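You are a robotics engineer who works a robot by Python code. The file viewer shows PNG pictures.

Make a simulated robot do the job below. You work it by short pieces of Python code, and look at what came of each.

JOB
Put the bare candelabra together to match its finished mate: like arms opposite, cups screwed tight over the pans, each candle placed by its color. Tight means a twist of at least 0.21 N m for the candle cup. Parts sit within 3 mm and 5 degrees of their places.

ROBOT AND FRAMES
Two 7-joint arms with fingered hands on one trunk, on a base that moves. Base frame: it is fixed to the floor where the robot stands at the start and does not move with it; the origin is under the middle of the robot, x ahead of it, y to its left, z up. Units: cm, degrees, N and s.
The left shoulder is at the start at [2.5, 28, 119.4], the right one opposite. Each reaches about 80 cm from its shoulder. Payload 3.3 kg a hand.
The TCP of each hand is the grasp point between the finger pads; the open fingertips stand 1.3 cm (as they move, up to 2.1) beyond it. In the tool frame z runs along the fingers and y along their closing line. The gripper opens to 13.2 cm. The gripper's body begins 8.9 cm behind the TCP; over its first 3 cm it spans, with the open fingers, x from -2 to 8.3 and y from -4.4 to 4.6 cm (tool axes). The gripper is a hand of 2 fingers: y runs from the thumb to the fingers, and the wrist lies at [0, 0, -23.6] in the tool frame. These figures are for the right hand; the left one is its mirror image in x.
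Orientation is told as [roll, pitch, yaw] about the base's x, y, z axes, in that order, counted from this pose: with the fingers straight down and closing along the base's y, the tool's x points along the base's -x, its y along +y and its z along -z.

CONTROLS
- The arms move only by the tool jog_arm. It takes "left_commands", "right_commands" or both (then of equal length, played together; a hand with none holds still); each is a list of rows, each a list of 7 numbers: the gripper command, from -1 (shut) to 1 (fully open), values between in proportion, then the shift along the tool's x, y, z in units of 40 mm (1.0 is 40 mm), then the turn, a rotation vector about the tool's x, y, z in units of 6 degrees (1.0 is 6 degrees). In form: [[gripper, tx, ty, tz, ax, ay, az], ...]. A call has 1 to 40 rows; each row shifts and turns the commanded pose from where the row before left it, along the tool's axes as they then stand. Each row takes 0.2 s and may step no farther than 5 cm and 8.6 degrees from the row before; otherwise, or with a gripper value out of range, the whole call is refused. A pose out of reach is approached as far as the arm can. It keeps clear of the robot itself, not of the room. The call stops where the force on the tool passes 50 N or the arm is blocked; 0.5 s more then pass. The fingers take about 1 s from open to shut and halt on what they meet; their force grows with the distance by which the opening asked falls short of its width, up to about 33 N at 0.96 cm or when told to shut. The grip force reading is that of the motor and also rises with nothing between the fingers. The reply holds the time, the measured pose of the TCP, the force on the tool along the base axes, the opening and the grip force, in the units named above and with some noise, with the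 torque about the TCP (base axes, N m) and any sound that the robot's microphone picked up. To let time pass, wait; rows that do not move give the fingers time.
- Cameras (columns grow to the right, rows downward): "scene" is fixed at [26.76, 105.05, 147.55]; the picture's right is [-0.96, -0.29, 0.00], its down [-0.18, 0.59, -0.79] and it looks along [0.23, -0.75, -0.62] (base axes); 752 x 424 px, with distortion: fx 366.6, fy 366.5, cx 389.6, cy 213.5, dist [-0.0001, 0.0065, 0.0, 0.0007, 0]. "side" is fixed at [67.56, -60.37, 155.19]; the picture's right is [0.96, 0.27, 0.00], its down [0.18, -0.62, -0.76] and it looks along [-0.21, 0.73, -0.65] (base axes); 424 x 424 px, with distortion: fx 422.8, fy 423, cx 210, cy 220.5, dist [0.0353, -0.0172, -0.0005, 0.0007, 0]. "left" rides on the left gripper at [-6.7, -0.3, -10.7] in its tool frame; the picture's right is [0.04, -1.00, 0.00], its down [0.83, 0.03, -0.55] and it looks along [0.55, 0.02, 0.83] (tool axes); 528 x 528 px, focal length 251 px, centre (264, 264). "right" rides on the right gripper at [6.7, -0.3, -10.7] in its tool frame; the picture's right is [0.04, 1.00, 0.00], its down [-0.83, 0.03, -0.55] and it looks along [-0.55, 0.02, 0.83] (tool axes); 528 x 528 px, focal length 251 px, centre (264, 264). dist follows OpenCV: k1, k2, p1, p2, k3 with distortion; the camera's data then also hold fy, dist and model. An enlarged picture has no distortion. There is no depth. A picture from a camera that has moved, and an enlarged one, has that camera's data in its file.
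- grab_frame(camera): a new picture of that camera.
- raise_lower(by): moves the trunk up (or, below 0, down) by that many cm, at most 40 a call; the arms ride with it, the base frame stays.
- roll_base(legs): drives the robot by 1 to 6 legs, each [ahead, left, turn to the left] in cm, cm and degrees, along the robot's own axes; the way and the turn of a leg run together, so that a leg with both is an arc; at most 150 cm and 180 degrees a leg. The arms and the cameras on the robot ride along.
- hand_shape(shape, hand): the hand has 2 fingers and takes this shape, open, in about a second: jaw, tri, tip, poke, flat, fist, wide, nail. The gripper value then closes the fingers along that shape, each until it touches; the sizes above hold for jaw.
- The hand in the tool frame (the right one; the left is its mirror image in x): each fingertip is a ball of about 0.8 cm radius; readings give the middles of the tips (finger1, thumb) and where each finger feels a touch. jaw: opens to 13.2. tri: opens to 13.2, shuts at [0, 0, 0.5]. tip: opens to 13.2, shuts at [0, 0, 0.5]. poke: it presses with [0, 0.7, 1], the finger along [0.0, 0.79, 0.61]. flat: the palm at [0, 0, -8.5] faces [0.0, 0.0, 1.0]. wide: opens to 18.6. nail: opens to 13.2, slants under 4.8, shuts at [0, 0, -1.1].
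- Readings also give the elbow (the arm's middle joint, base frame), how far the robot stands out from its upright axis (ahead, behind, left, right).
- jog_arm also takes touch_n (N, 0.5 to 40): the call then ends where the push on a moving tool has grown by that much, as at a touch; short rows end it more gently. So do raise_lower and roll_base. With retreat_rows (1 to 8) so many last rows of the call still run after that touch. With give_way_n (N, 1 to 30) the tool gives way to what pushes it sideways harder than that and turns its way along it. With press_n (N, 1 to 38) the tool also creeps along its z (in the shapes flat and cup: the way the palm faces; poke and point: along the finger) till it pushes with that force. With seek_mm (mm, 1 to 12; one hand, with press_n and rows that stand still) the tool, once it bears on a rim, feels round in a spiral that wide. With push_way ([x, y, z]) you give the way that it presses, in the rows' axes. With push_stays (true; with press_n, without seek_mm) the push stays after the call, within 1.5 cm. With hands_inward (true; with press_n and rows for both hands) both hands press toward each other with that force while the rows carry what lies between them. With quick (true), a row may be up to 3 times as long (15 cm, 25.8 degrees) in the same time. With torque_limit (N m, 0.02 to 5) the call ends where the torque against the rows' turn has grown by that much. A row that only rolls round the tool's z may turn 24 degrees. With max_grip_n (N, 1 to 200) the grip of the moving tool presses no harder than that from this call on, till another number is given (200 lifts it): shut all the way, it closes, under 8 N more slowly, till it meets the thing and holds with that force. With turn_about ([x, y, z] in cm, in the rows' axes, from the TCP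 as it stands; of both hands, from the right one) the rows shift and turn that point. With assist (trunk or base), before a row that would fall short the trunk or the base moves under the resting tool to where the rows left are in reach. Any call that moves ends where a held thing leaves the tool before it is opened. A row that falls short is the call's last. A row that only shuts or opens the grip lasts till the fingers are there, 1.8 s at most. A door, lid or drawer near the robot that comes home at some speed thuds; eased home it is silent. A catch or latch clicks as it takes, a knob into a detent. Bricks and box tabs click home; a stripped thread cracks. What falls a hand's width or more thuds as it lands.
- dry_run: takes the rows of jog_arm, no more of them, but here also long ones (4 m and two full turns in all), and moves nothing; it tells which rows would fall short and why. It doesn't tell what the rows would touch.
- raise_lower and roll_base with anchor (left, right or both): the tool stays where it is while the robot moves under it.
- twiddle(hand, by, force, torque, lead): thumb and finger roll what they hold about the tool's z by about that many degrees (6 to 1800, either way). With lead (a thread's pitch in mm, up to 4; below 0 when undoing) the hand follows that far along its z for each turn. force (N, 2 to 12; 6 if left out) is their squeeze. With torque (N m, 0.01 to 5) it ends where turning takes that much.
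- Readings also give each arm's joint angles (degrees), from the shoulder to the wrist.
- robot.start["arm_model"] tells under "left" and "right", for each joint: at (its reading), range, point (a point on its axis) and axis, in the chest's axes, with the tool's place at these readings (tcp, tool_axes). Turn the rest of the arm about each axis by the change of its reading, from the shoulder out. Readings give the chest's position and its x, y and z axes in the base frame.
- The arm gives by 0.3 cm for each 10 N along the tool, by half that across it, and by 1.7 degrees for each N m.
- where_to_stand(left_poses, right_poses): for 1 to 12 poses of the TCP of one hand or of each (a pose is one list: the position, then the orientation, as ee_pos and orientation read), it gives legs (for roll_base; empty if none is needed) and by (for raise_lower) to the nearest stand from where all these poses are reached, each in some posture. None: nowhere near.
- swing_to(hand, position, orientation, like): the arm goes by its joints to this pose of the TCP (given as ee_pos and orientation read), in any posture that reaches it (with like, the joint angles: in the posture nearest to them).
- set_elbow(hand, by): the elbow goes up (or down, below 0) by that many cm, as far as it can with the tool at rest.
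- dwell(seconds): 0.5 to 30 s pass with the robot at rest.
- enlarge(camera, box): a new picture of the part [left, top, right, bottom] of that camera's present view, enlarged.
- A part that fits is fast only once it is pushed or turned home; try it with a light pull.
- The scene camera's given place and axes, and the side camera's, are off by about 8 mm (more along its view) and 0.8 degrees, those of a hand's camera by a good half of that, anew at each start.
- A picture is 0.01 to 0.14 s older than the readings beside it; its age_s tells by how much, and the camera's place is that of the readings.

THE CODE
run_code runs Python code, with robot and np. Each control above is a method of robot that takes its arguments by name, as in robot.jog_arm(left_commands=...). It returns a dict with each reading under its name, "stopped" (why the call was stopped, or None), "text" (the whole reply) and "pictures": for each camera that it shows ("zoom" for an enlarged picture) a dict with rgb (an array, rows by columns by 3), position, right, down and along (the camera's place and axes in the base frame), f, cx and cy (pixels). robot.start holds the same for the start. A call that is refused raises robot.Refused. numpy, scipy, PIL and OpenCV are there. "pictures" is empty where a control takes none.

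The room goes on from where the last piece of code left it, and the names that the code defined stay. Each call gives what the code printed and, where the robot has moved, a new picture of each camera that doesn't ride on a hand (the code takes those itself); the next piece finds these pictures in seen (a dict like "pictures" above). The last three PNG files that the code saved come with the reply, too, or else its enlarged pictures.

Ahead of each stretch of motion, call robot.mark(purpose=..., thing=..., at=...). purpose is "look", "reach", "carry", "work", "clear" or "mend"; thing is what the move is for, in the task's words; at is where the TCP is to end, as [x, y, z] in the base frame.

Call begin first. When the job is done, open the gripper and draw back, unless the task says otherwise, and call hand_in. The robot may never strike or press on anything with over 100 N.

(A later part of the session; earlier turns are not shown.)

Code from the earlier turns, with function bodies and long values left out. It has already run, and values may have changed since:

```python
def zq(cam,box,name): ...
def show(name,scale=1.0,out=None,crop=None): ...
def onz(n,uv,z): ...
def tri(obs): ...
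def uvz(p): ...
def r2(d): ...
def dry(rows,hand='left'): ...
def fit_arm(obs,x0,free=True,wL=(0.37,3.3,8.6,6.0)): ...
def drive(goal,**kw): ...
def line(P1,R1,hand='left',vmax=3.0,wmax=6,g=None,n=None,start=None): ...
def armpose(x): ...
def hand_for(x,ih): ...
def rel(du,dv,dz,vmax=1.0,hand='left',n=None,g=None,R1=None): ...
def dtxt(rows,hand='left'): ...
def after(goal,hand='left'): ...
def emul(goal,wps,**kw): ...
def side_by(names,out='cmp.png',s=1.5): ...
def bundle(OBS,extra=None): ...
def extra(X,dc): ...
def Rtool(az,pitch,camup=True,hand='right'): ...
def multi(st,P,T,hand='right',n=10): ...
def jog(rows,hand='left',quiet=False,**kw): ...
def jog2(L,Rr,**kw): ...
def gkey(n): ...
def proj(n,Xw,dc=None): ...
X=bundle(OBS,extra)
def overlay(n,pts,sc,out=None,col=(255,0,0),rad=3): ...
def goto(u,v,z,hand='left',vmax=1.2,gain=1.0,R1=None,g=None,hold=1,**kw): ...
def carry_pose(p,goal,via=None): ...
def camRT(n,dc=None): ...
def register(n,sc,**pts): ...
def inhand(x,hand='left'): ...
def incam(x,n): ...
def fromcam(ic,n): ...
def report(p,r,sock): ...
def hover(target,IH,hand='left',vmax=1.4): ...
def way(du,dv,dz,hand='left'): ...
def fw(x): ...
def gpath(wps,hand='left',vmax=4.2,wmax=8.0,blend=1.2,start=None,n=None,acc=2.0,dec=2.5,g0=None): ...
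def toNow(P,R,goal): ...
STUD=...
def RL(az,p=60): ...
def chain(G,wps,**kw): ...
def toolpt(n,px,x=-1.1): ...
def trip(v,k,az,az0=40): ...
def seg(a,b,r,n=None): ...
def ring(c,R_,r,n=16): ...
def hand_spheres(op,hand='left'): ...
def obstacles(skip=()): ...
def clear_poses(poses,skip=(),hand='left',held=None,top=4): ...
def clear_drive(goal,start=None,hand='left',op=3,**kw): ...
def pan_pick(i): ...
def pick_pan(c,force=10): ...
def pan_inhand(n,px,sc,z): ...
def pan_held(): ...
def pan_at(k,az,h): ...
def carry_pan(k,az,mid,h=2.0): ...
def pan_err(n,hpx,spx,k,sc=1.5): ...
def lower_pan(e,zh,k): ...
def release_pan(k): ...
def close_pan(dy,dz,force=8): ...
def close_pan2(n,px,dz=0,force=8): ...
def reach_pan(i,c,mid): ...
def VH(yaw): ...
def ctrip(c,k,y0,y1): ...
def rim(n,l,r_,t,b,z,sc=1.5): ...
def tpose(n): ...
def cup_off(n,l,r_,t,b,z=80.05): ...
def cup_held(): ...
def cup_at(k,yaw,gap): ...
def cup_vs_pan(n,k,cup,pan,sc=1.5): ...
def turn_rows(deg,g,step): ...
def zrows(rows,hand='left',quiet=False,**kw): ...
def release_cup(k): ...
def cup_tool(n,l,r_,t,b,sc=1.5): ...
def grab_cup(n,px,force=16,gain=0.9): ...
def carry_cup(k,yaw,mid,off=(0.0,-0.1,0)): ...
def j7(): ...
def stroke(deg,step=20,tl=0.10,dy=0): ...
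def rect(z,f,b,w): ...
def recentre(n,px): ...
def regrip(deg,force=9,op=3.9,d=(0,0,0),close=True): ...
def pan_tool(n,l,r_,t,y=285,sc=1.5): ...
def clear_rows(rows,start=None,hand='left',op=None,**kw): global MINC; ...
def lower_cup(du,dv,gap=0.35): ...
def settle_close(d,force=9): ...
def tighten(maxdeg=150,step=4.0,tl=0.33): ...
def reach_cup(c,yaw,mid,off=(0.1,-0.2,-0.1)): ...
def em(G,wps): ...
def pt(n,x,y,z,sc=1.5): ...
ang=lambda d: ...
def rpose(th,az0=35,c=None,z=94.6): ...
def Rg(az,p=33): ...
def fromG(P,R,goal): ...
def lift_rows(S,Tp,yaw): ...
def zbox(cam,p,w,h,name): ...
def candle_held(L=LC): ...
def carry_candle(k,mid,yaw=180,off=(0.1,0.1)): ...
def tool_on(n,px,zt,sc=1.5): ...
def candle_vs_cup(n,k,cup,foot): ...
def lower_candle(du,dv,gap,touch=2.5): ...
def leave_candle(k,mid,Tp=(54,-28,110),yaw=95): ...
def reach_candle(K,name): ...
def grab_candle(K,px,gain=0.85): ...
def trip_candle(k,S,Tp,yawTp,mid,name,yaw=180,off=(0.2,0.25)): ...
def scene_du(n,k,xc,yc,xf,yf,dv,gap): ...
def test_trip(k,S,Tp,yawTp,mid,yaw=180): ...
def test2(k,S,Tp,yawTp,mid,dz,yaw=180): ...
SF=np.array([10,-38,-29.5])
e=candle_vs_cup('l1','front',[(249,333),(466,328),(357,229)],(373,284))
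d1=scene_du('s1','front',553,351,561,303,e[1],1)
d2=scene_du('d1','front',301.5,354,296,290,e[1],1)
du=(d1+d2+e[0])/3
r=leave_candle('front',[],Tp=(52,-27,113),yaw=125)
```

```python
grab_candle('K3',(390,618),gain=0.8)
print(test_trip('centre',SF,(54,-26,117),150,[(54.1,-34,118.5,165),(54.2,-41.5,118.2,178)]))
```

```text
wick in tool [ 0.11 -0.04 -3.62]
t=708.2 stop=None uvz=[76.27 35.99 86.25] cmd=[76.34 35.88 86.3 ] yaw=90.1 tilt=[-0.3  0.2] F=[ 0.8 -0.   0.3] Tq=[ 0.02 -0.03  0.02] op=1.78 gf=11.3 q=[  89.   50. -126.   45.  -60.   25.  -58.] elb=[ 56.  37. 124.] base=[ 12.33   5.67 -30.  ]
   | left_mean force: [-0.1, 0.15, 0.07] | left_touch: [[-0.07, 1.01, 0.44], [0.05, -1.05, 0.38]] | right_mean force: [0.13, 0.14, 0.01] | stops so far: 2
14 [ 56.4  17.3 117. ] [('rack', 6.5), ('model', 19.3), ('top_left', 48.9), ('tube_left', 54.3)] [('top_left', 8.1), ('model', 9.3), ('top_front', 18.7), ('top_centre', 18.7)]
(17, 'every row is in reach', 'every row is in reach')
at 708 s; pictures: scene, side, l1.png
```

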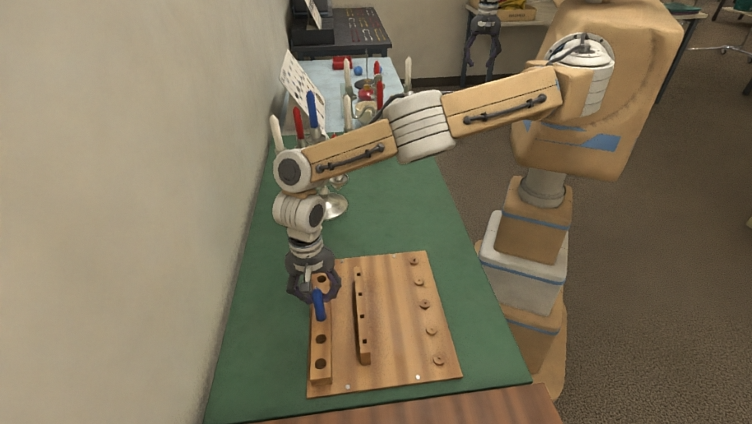

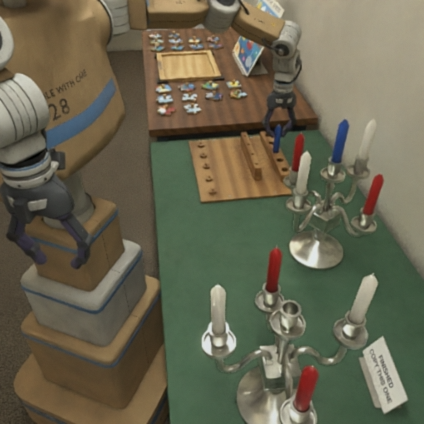

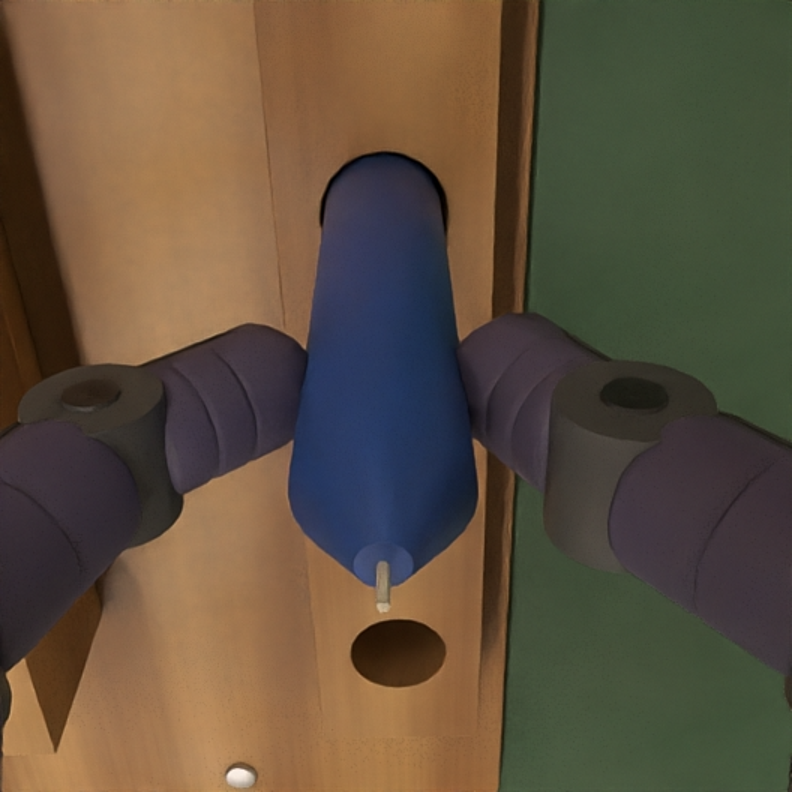

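```python
if trip_candle('centre',SF,(54,-26,118),150,[(54.1,-34,118.8,165),(54.2,-41.5,118.4,178)],'blue candle',off=(0.15,0.0)):
    zq('scene',[358,60,398,90],'s1'); show('s1',1.5); zq('side',[260,275,320,335],'d1'); show('d1',1.5)
```

```text
14 [ 56.4  17.3 118. ] [('rack', 6.5), ('model', 19.4), ('top_left', 49.3), ('tube_left', 54.6)] [('top_left', 8.5), ('model', 9.3), ('top_centre', 19.0), ('top_front', 19.3)]
every row is in reach
t=715.0 stop=None uvz=[ 54.22 -25.92 118.01] cmd=[ 54.41 -25.94 117.86] yaw=149.2 tilt=[-0.4  0. ] F=[-0.5  0.   0.6] Tq=[ 0.03 -0.    0.04] op=1.83 gf=11.1 q=[ 156.   39. -130.  114.  -78.   45.   62.] elb=[ 45.  -6. 148.] base=[ 10.27 -37.51 -30.1 ]
   | left_touch: [[0.01, 1.01, 0.5], [-0.02, -1.12, 0.4]] | stops so far: 2
10 [('top_left', 2.8), ('stem', 5.4), ('top_back', 8.5), ('top_right', 8.6)]
every row is in reach
t=717.0 stop=None uvz=[ 53.94 -46.6  114.42] cmd=[ 54.23 -46.36 114.13] yaw=179.7 tilt=[-0.2 -0.1] F=[ 0.5  0.8 -0.6] Tq=[ 0.02 -0.01 -0.02] op=1.83 gf=10.5 q=[ 134.    5. -123.   81.  -69.   47.  102.] elb=[ 46. -25. 146.] base=[ 10.27 -37.45 -30.1 ]
   | left_touch: [[0.04, 0.98, 0.43], [-0.02, -1.1, 0.41]] | stops so far: 2
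at 717 s; pictures: scene, side, l1.png, s1.png, d1.png
```

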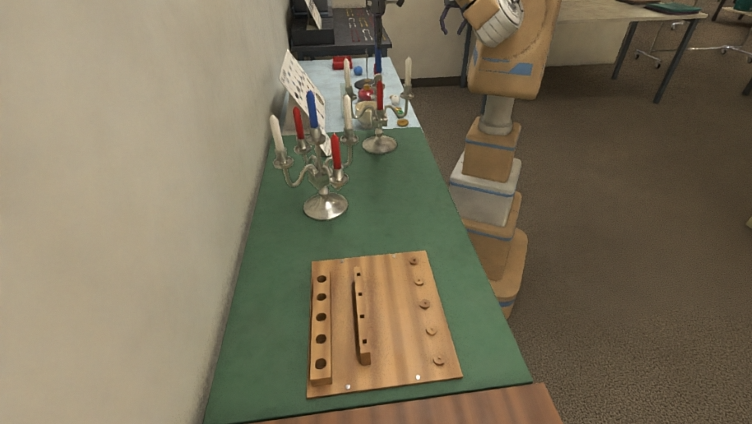

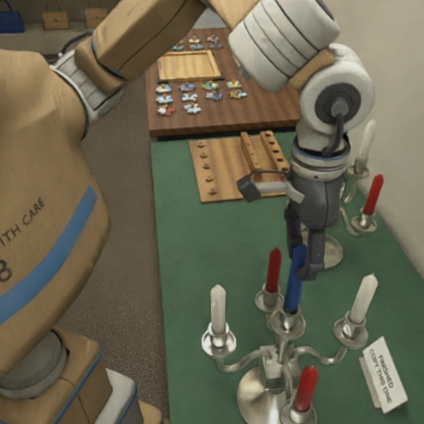

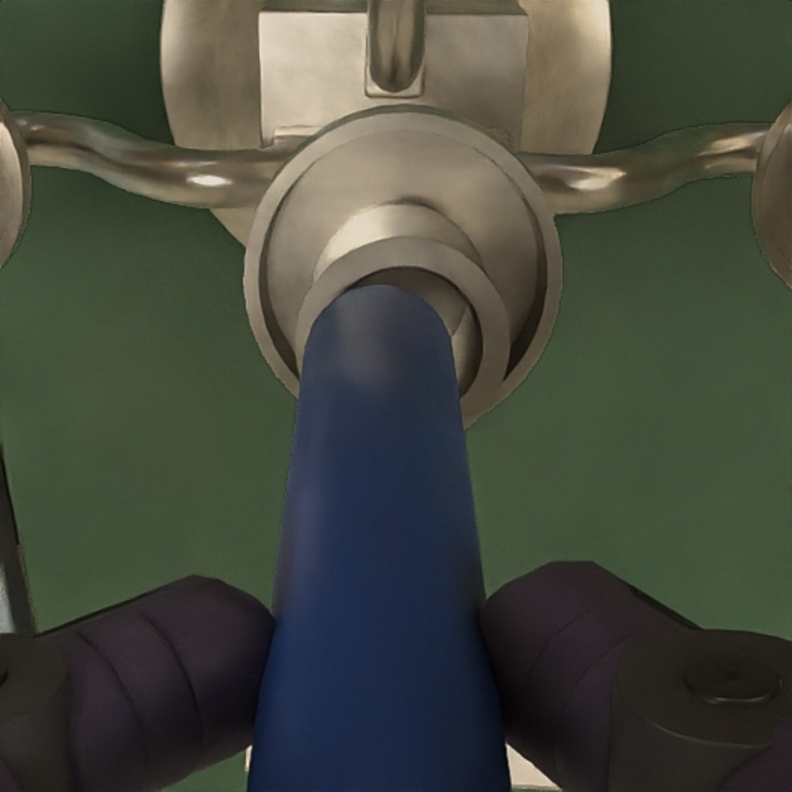

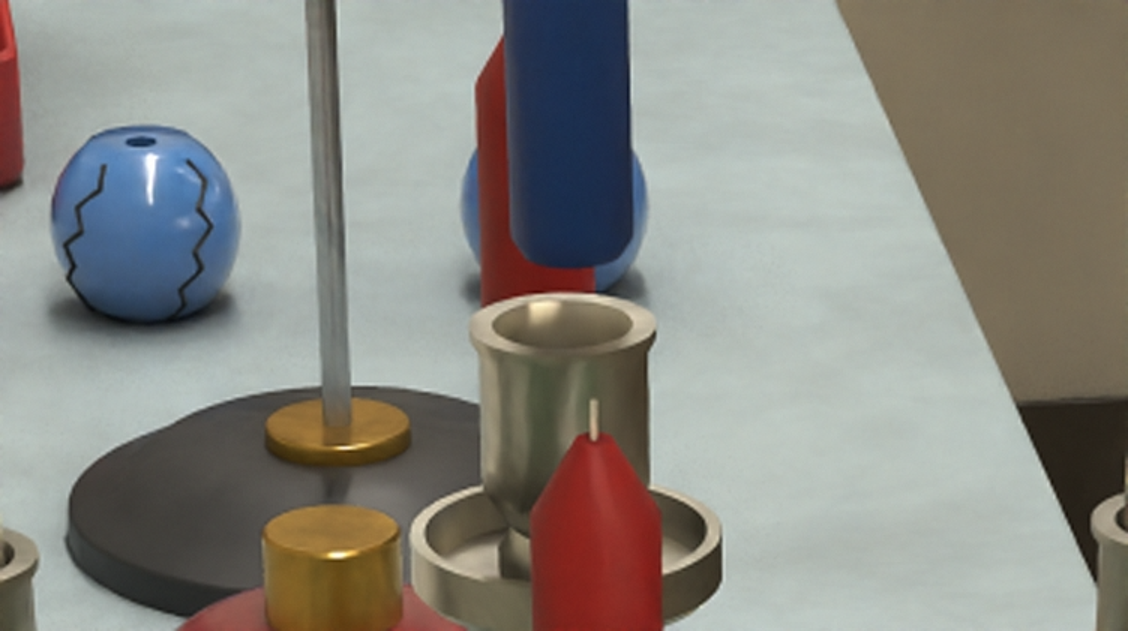

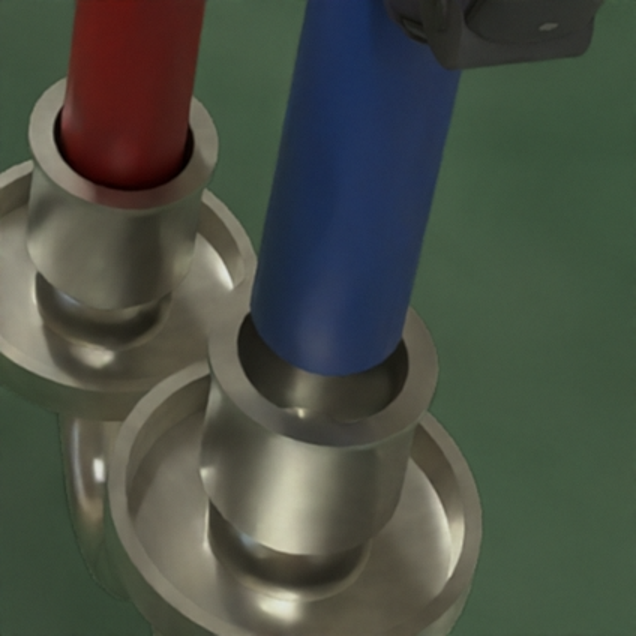

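```python
e=candle_vs_cup('l1','centre',[(296,340),(510,337),(402,236)],(379,284))
d1=scene_du('s1','centre',563,323,572.5,247,e[1],1); d2=scene_du('d1','centre',323,362,328,315,e[1],1)
du=(d1+d2+e[0])/3
if abs(du)<0.35 and abs(e[1])<0.45:
    r=lower_candle(du,e[1]*0.95,1.15)
    zq('left',[170,150,370,350],'l1'); show('l1',1.5)
```

```text
dia 3.18 cup [ 0.29 -0.46 10.54] foot [ 0.   -0.12  9.22] gap 1.14 cup-foot uv [0.29 0.33 0.  ]
s1 cup [ 54.09 -46.36 103.84] foot [ 53.87 -46.69 104.99] du 0.23
d1 cup [ 54.01 -46.36 104.02] foot [ 53.79 -46.69 105.53] du 0.22
t=720.5 stop=stopped in row 15 (left hand): the force on the tool changed by as much as was asked; the commanded pose now lies on the row's line, as far along as the tool got uvz=[ 54.2  -46.36 110.6 ] cmd=[ 54.47 -46.05 110.6 ] yaw=179.7 tilt=[-0.2  0. ] F=[-0.1  0.5  0.5] Tq=[ 0.03 -0.    0.  ] op=1.82 gf=11.1 q=[ 129.    7. -122.   85.  -67.   40.  105.] elb=[ 47. -25. 144.] base=[ 10.27 -37.45 -30.1 ]
   | left_touch: [[0.02, 1.01, 0.4], [0.0, -1.04, 0.39]] | stops so far: 2 | stopped in row 15 (left hand): the force on the tool changed by as much as was asked; the commanded pose now lies on the row's line, as far along as the tool got
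sank 3.82 of 3.75
at 720 s; pictures: scene, side, l1.png
```

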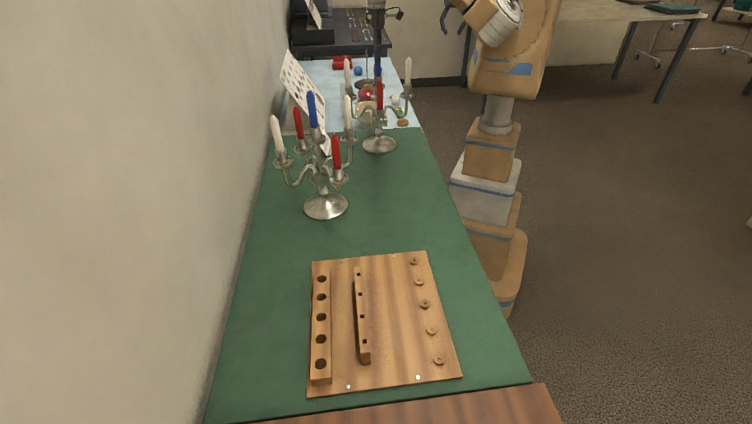

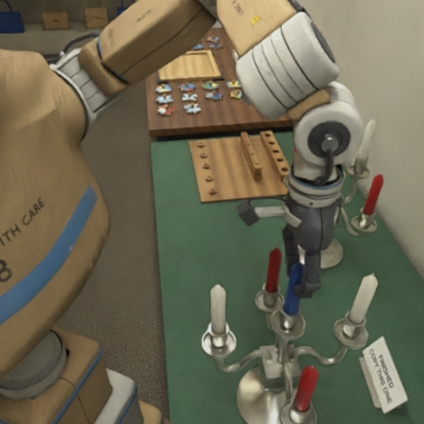

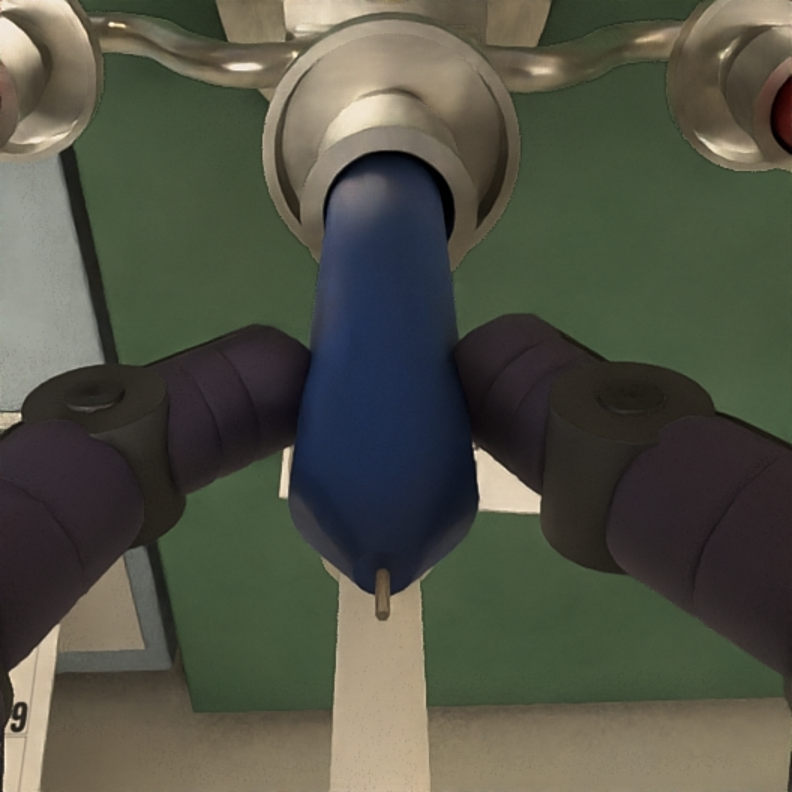

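```python
r=leave_candle('centre',[(53,-38,118,170)],Tp=(48,-22,118),yaw=150)
zq('scene',[335,40,425,160],'s2'); show('s2',2); zq('side',[190,230,400,424],'d2'); show('d2',2)
zq('scene',[260,80,370,225],'s3'); show('s3',2)
```

```text
11 [('top_centre', 0.5), ('top_left', 7.1), ('top_right', 7.5), ('top_back', 8.6)]
every row is in reach
t=724.2 stop=None uvz=[ 47.82 -22.04 118.04] cmd=[ 48. -22. 118.] yaw=149.9 tilt=[-0.5 -0.2] F=[-0.2 -0.1 -0.2] Tq=[-0.    0.04  0.03] op=4.11 gf=0.0 q=[ 164.   49. -123.  133.  -80.   49.   75.] elb=[ 43.  -0. 146.] base=[ 10.27 -37.45 -30.1 ]
   | stops so far: 2
at 724 s; pictures: scene, side, s2.png, d2.png, s3.png
```

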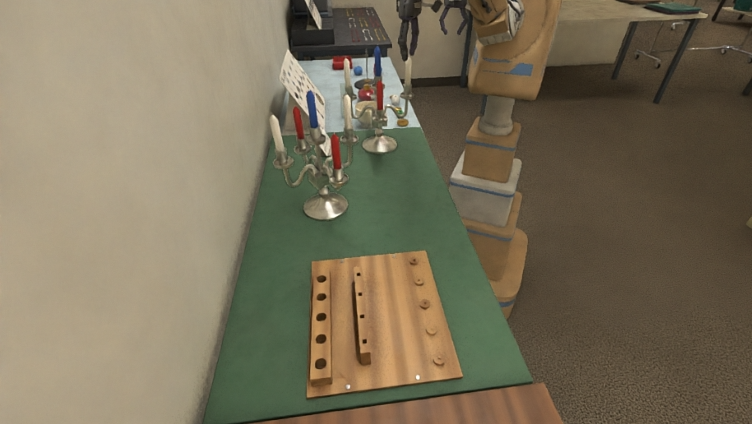

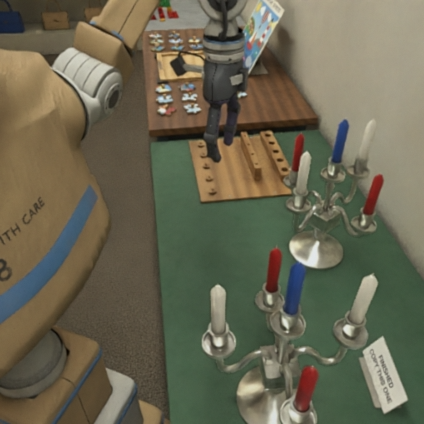

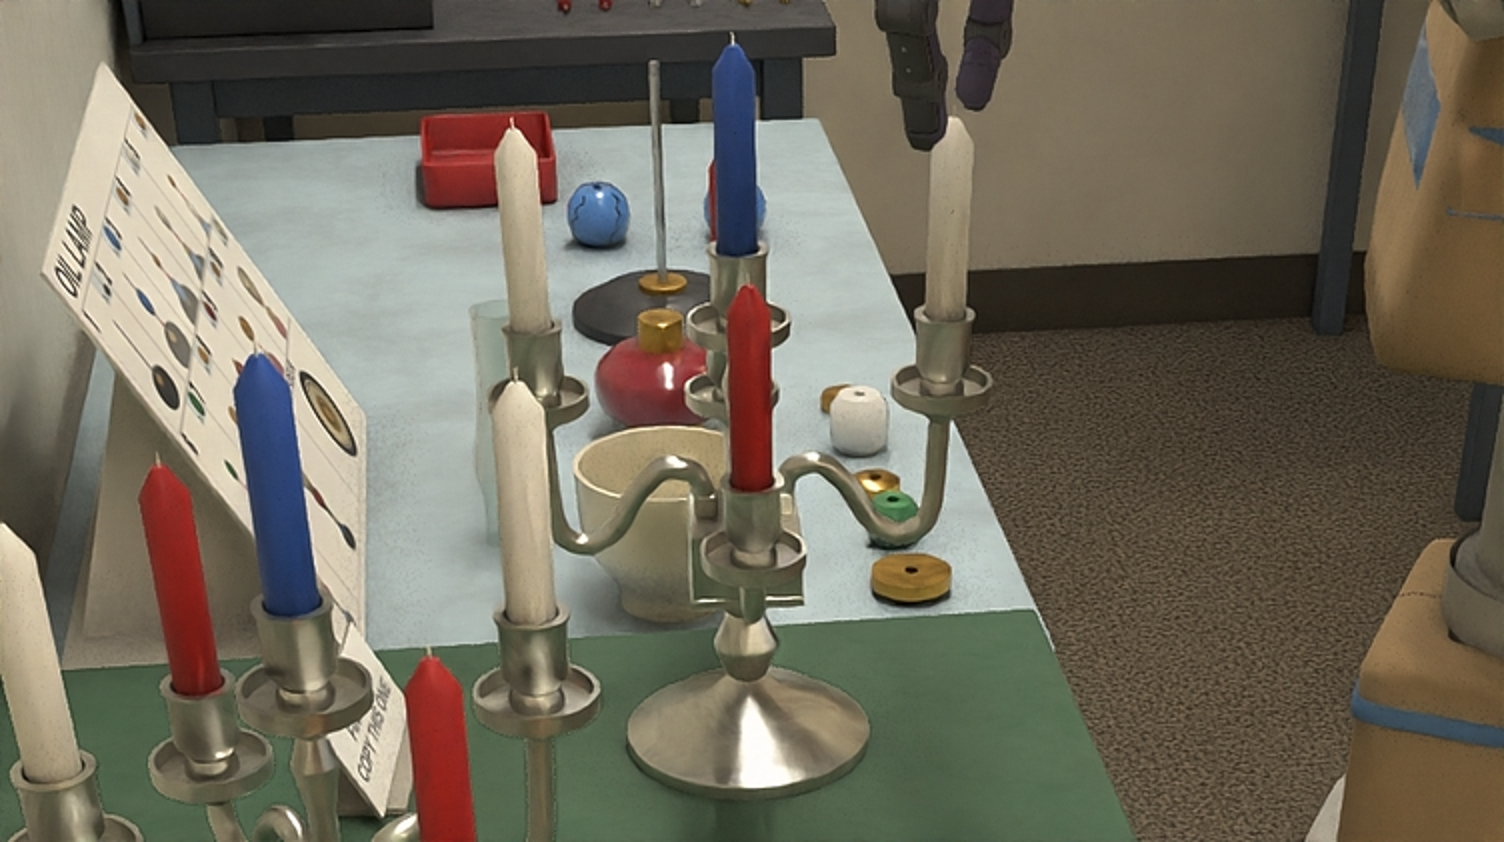

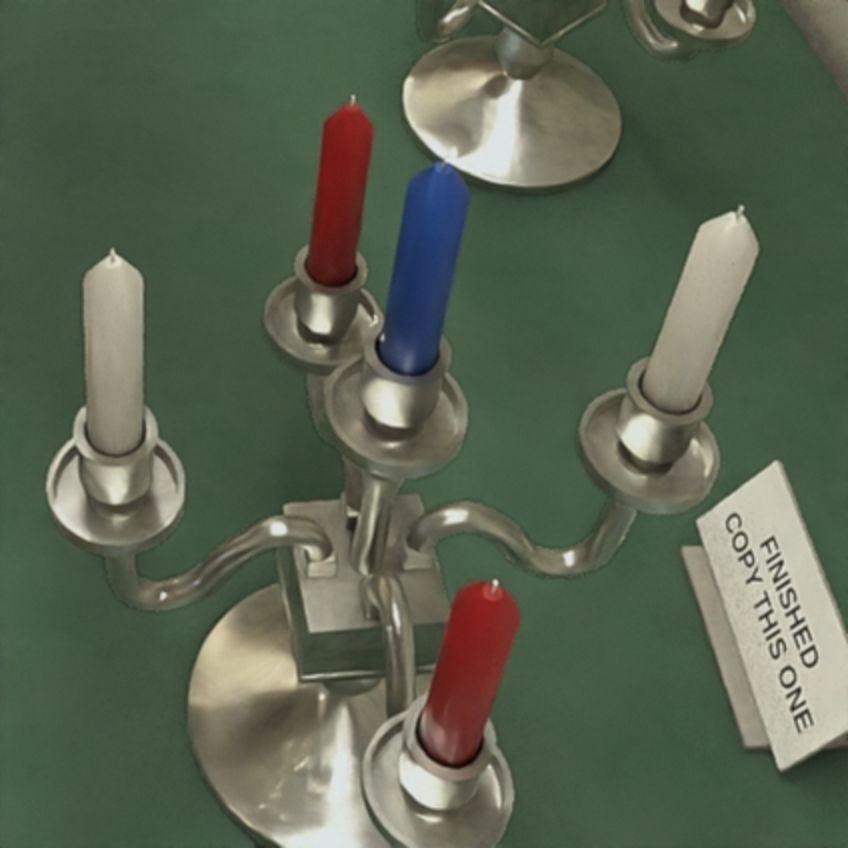

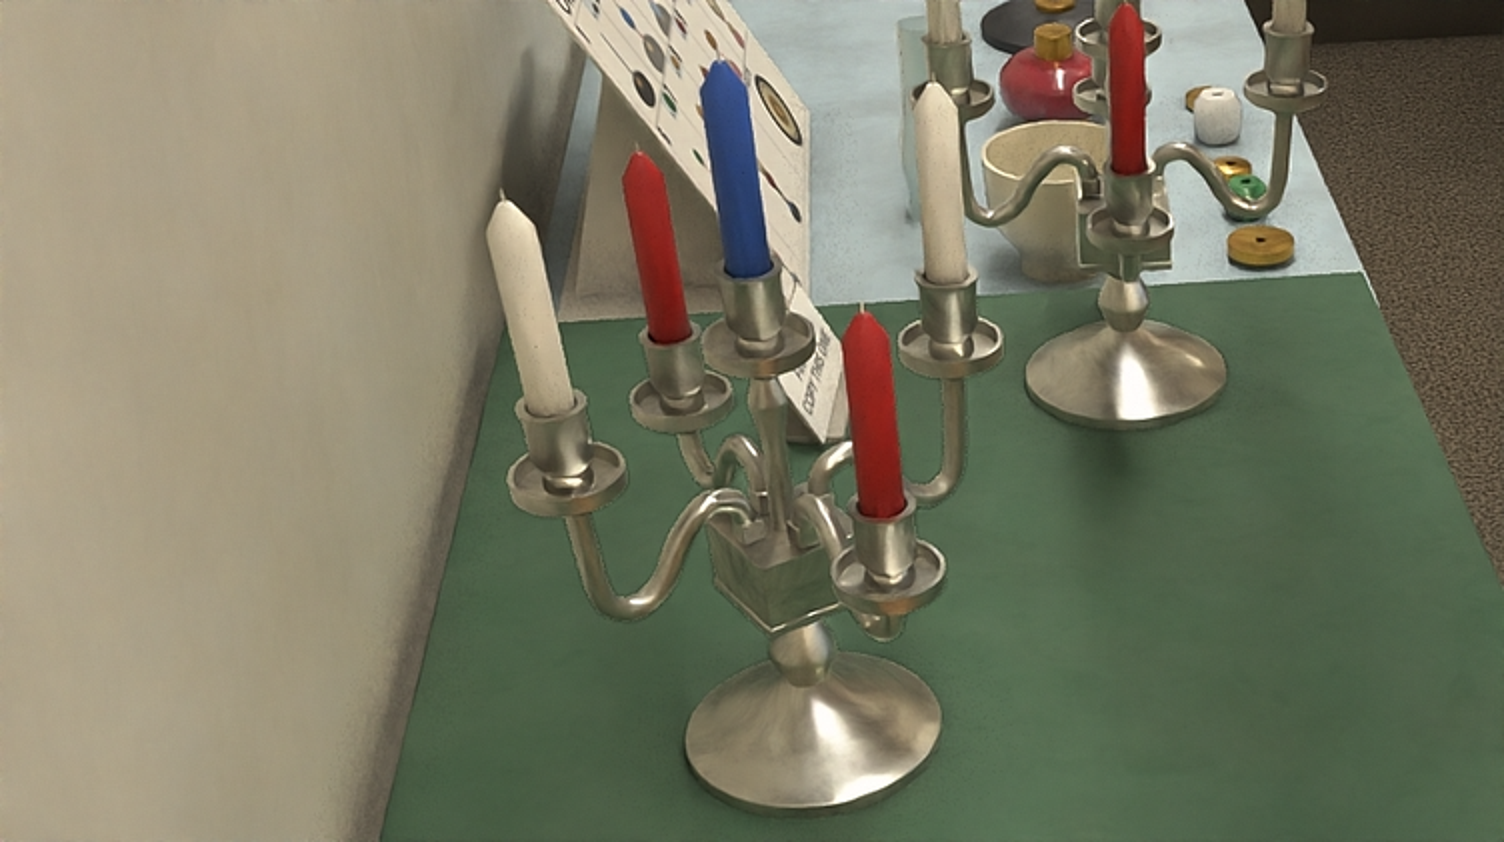

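```python
obs={'back':((512,118),(741,207)),'centre':((732,33),(446,157)),'front':((955,104),(112,250)),'left':((748,274),(352,96))}
Wk={k:uvz(tri([('s2',np.array(a)/2),('d2',np.array(b)/2)])) for k,(a,b) in obs.items()}
Wk['right']=uvz(onz('d2',np.array([495,581])/2,106.33))
for k,p in Wk.items(): print(k,p.round(2),'off stud',(p[:2]-STUD[k][:2]).round(2),'r',np.linalg.norm(p[:2]-Wk['centre'][:2]).round(2))
M=[uvz(X['M%d'%i]) for i in range(5)]; c=max(M,key=lambda p:p[2])
for p in M: print('model',p.round(2),'r',np.linalg.norm(p[:2]-c[:2]).round(2))
zq('side',[250,335,305,390],'d1'); show('d1',1.5); zq('scene',[362,100,398,128],'s1'); show('s1',1.5); zq('scene',[303,158,345,190],'s4'); show('s4',1.5)
```

```text
back [ 65.05 -46.68 110.55] off stud [0.33 0.35] r 10.95
centre [ 54.12 -46.17 114.16] off stud [0.04 0.19] r 0.0
front [ 43.13 -45.53 110.61] off stud [-0.29  0.09] r 11.0
left [ 54.71 -35.18 106.35] off stud [-0.01  0.44] r 11.0
right [ 53.44 -56.93 106.33] off stud [-0.14 -0.03] r 10.79
model [ 75.53  -8.45 114.15] r 0.0
model [ 66.23 -13.54 110.66] r 10.61
model [ 70.22   1.21 106.44] r 11.02
model [ 84.9   -2.85 110.62] r 10.91
model [ 80.96 -17.73 106.37] r 10.75
at 724 s; pictures: d1.png, s1.png, s4.png
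```

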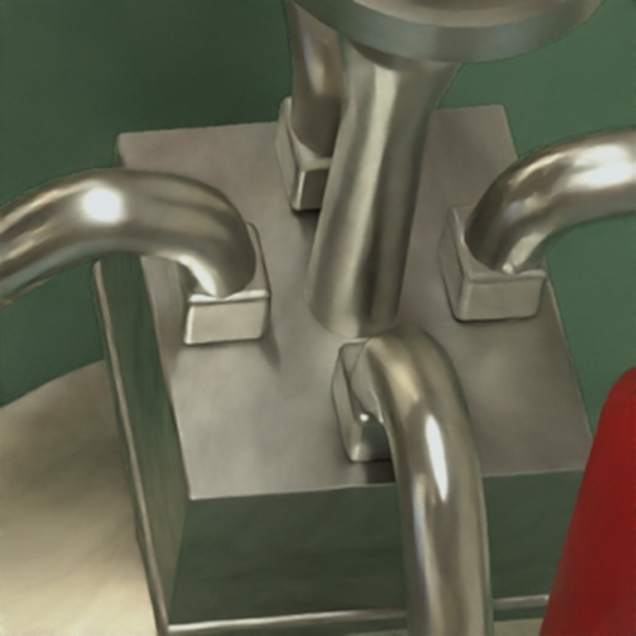

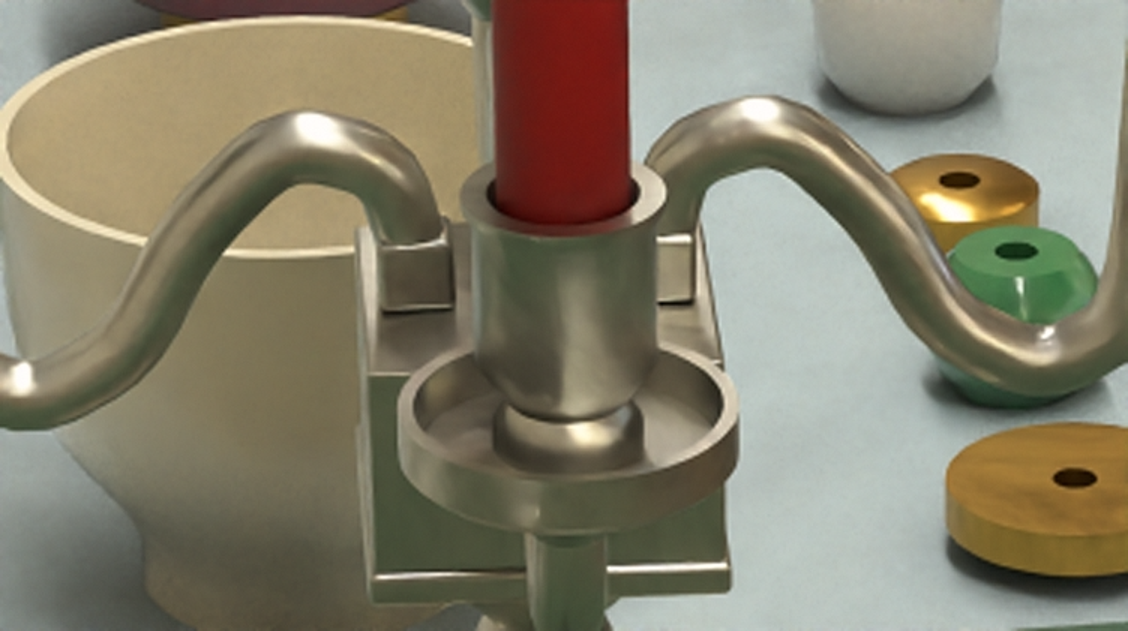

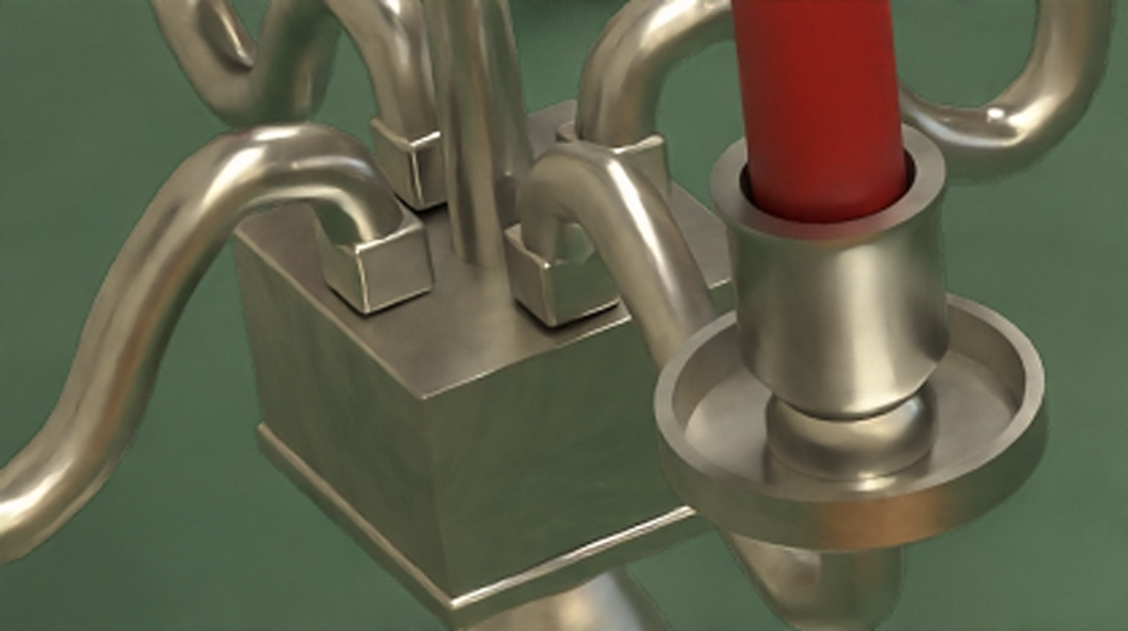

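Request:
hand_in()

```text
Handed in.
```

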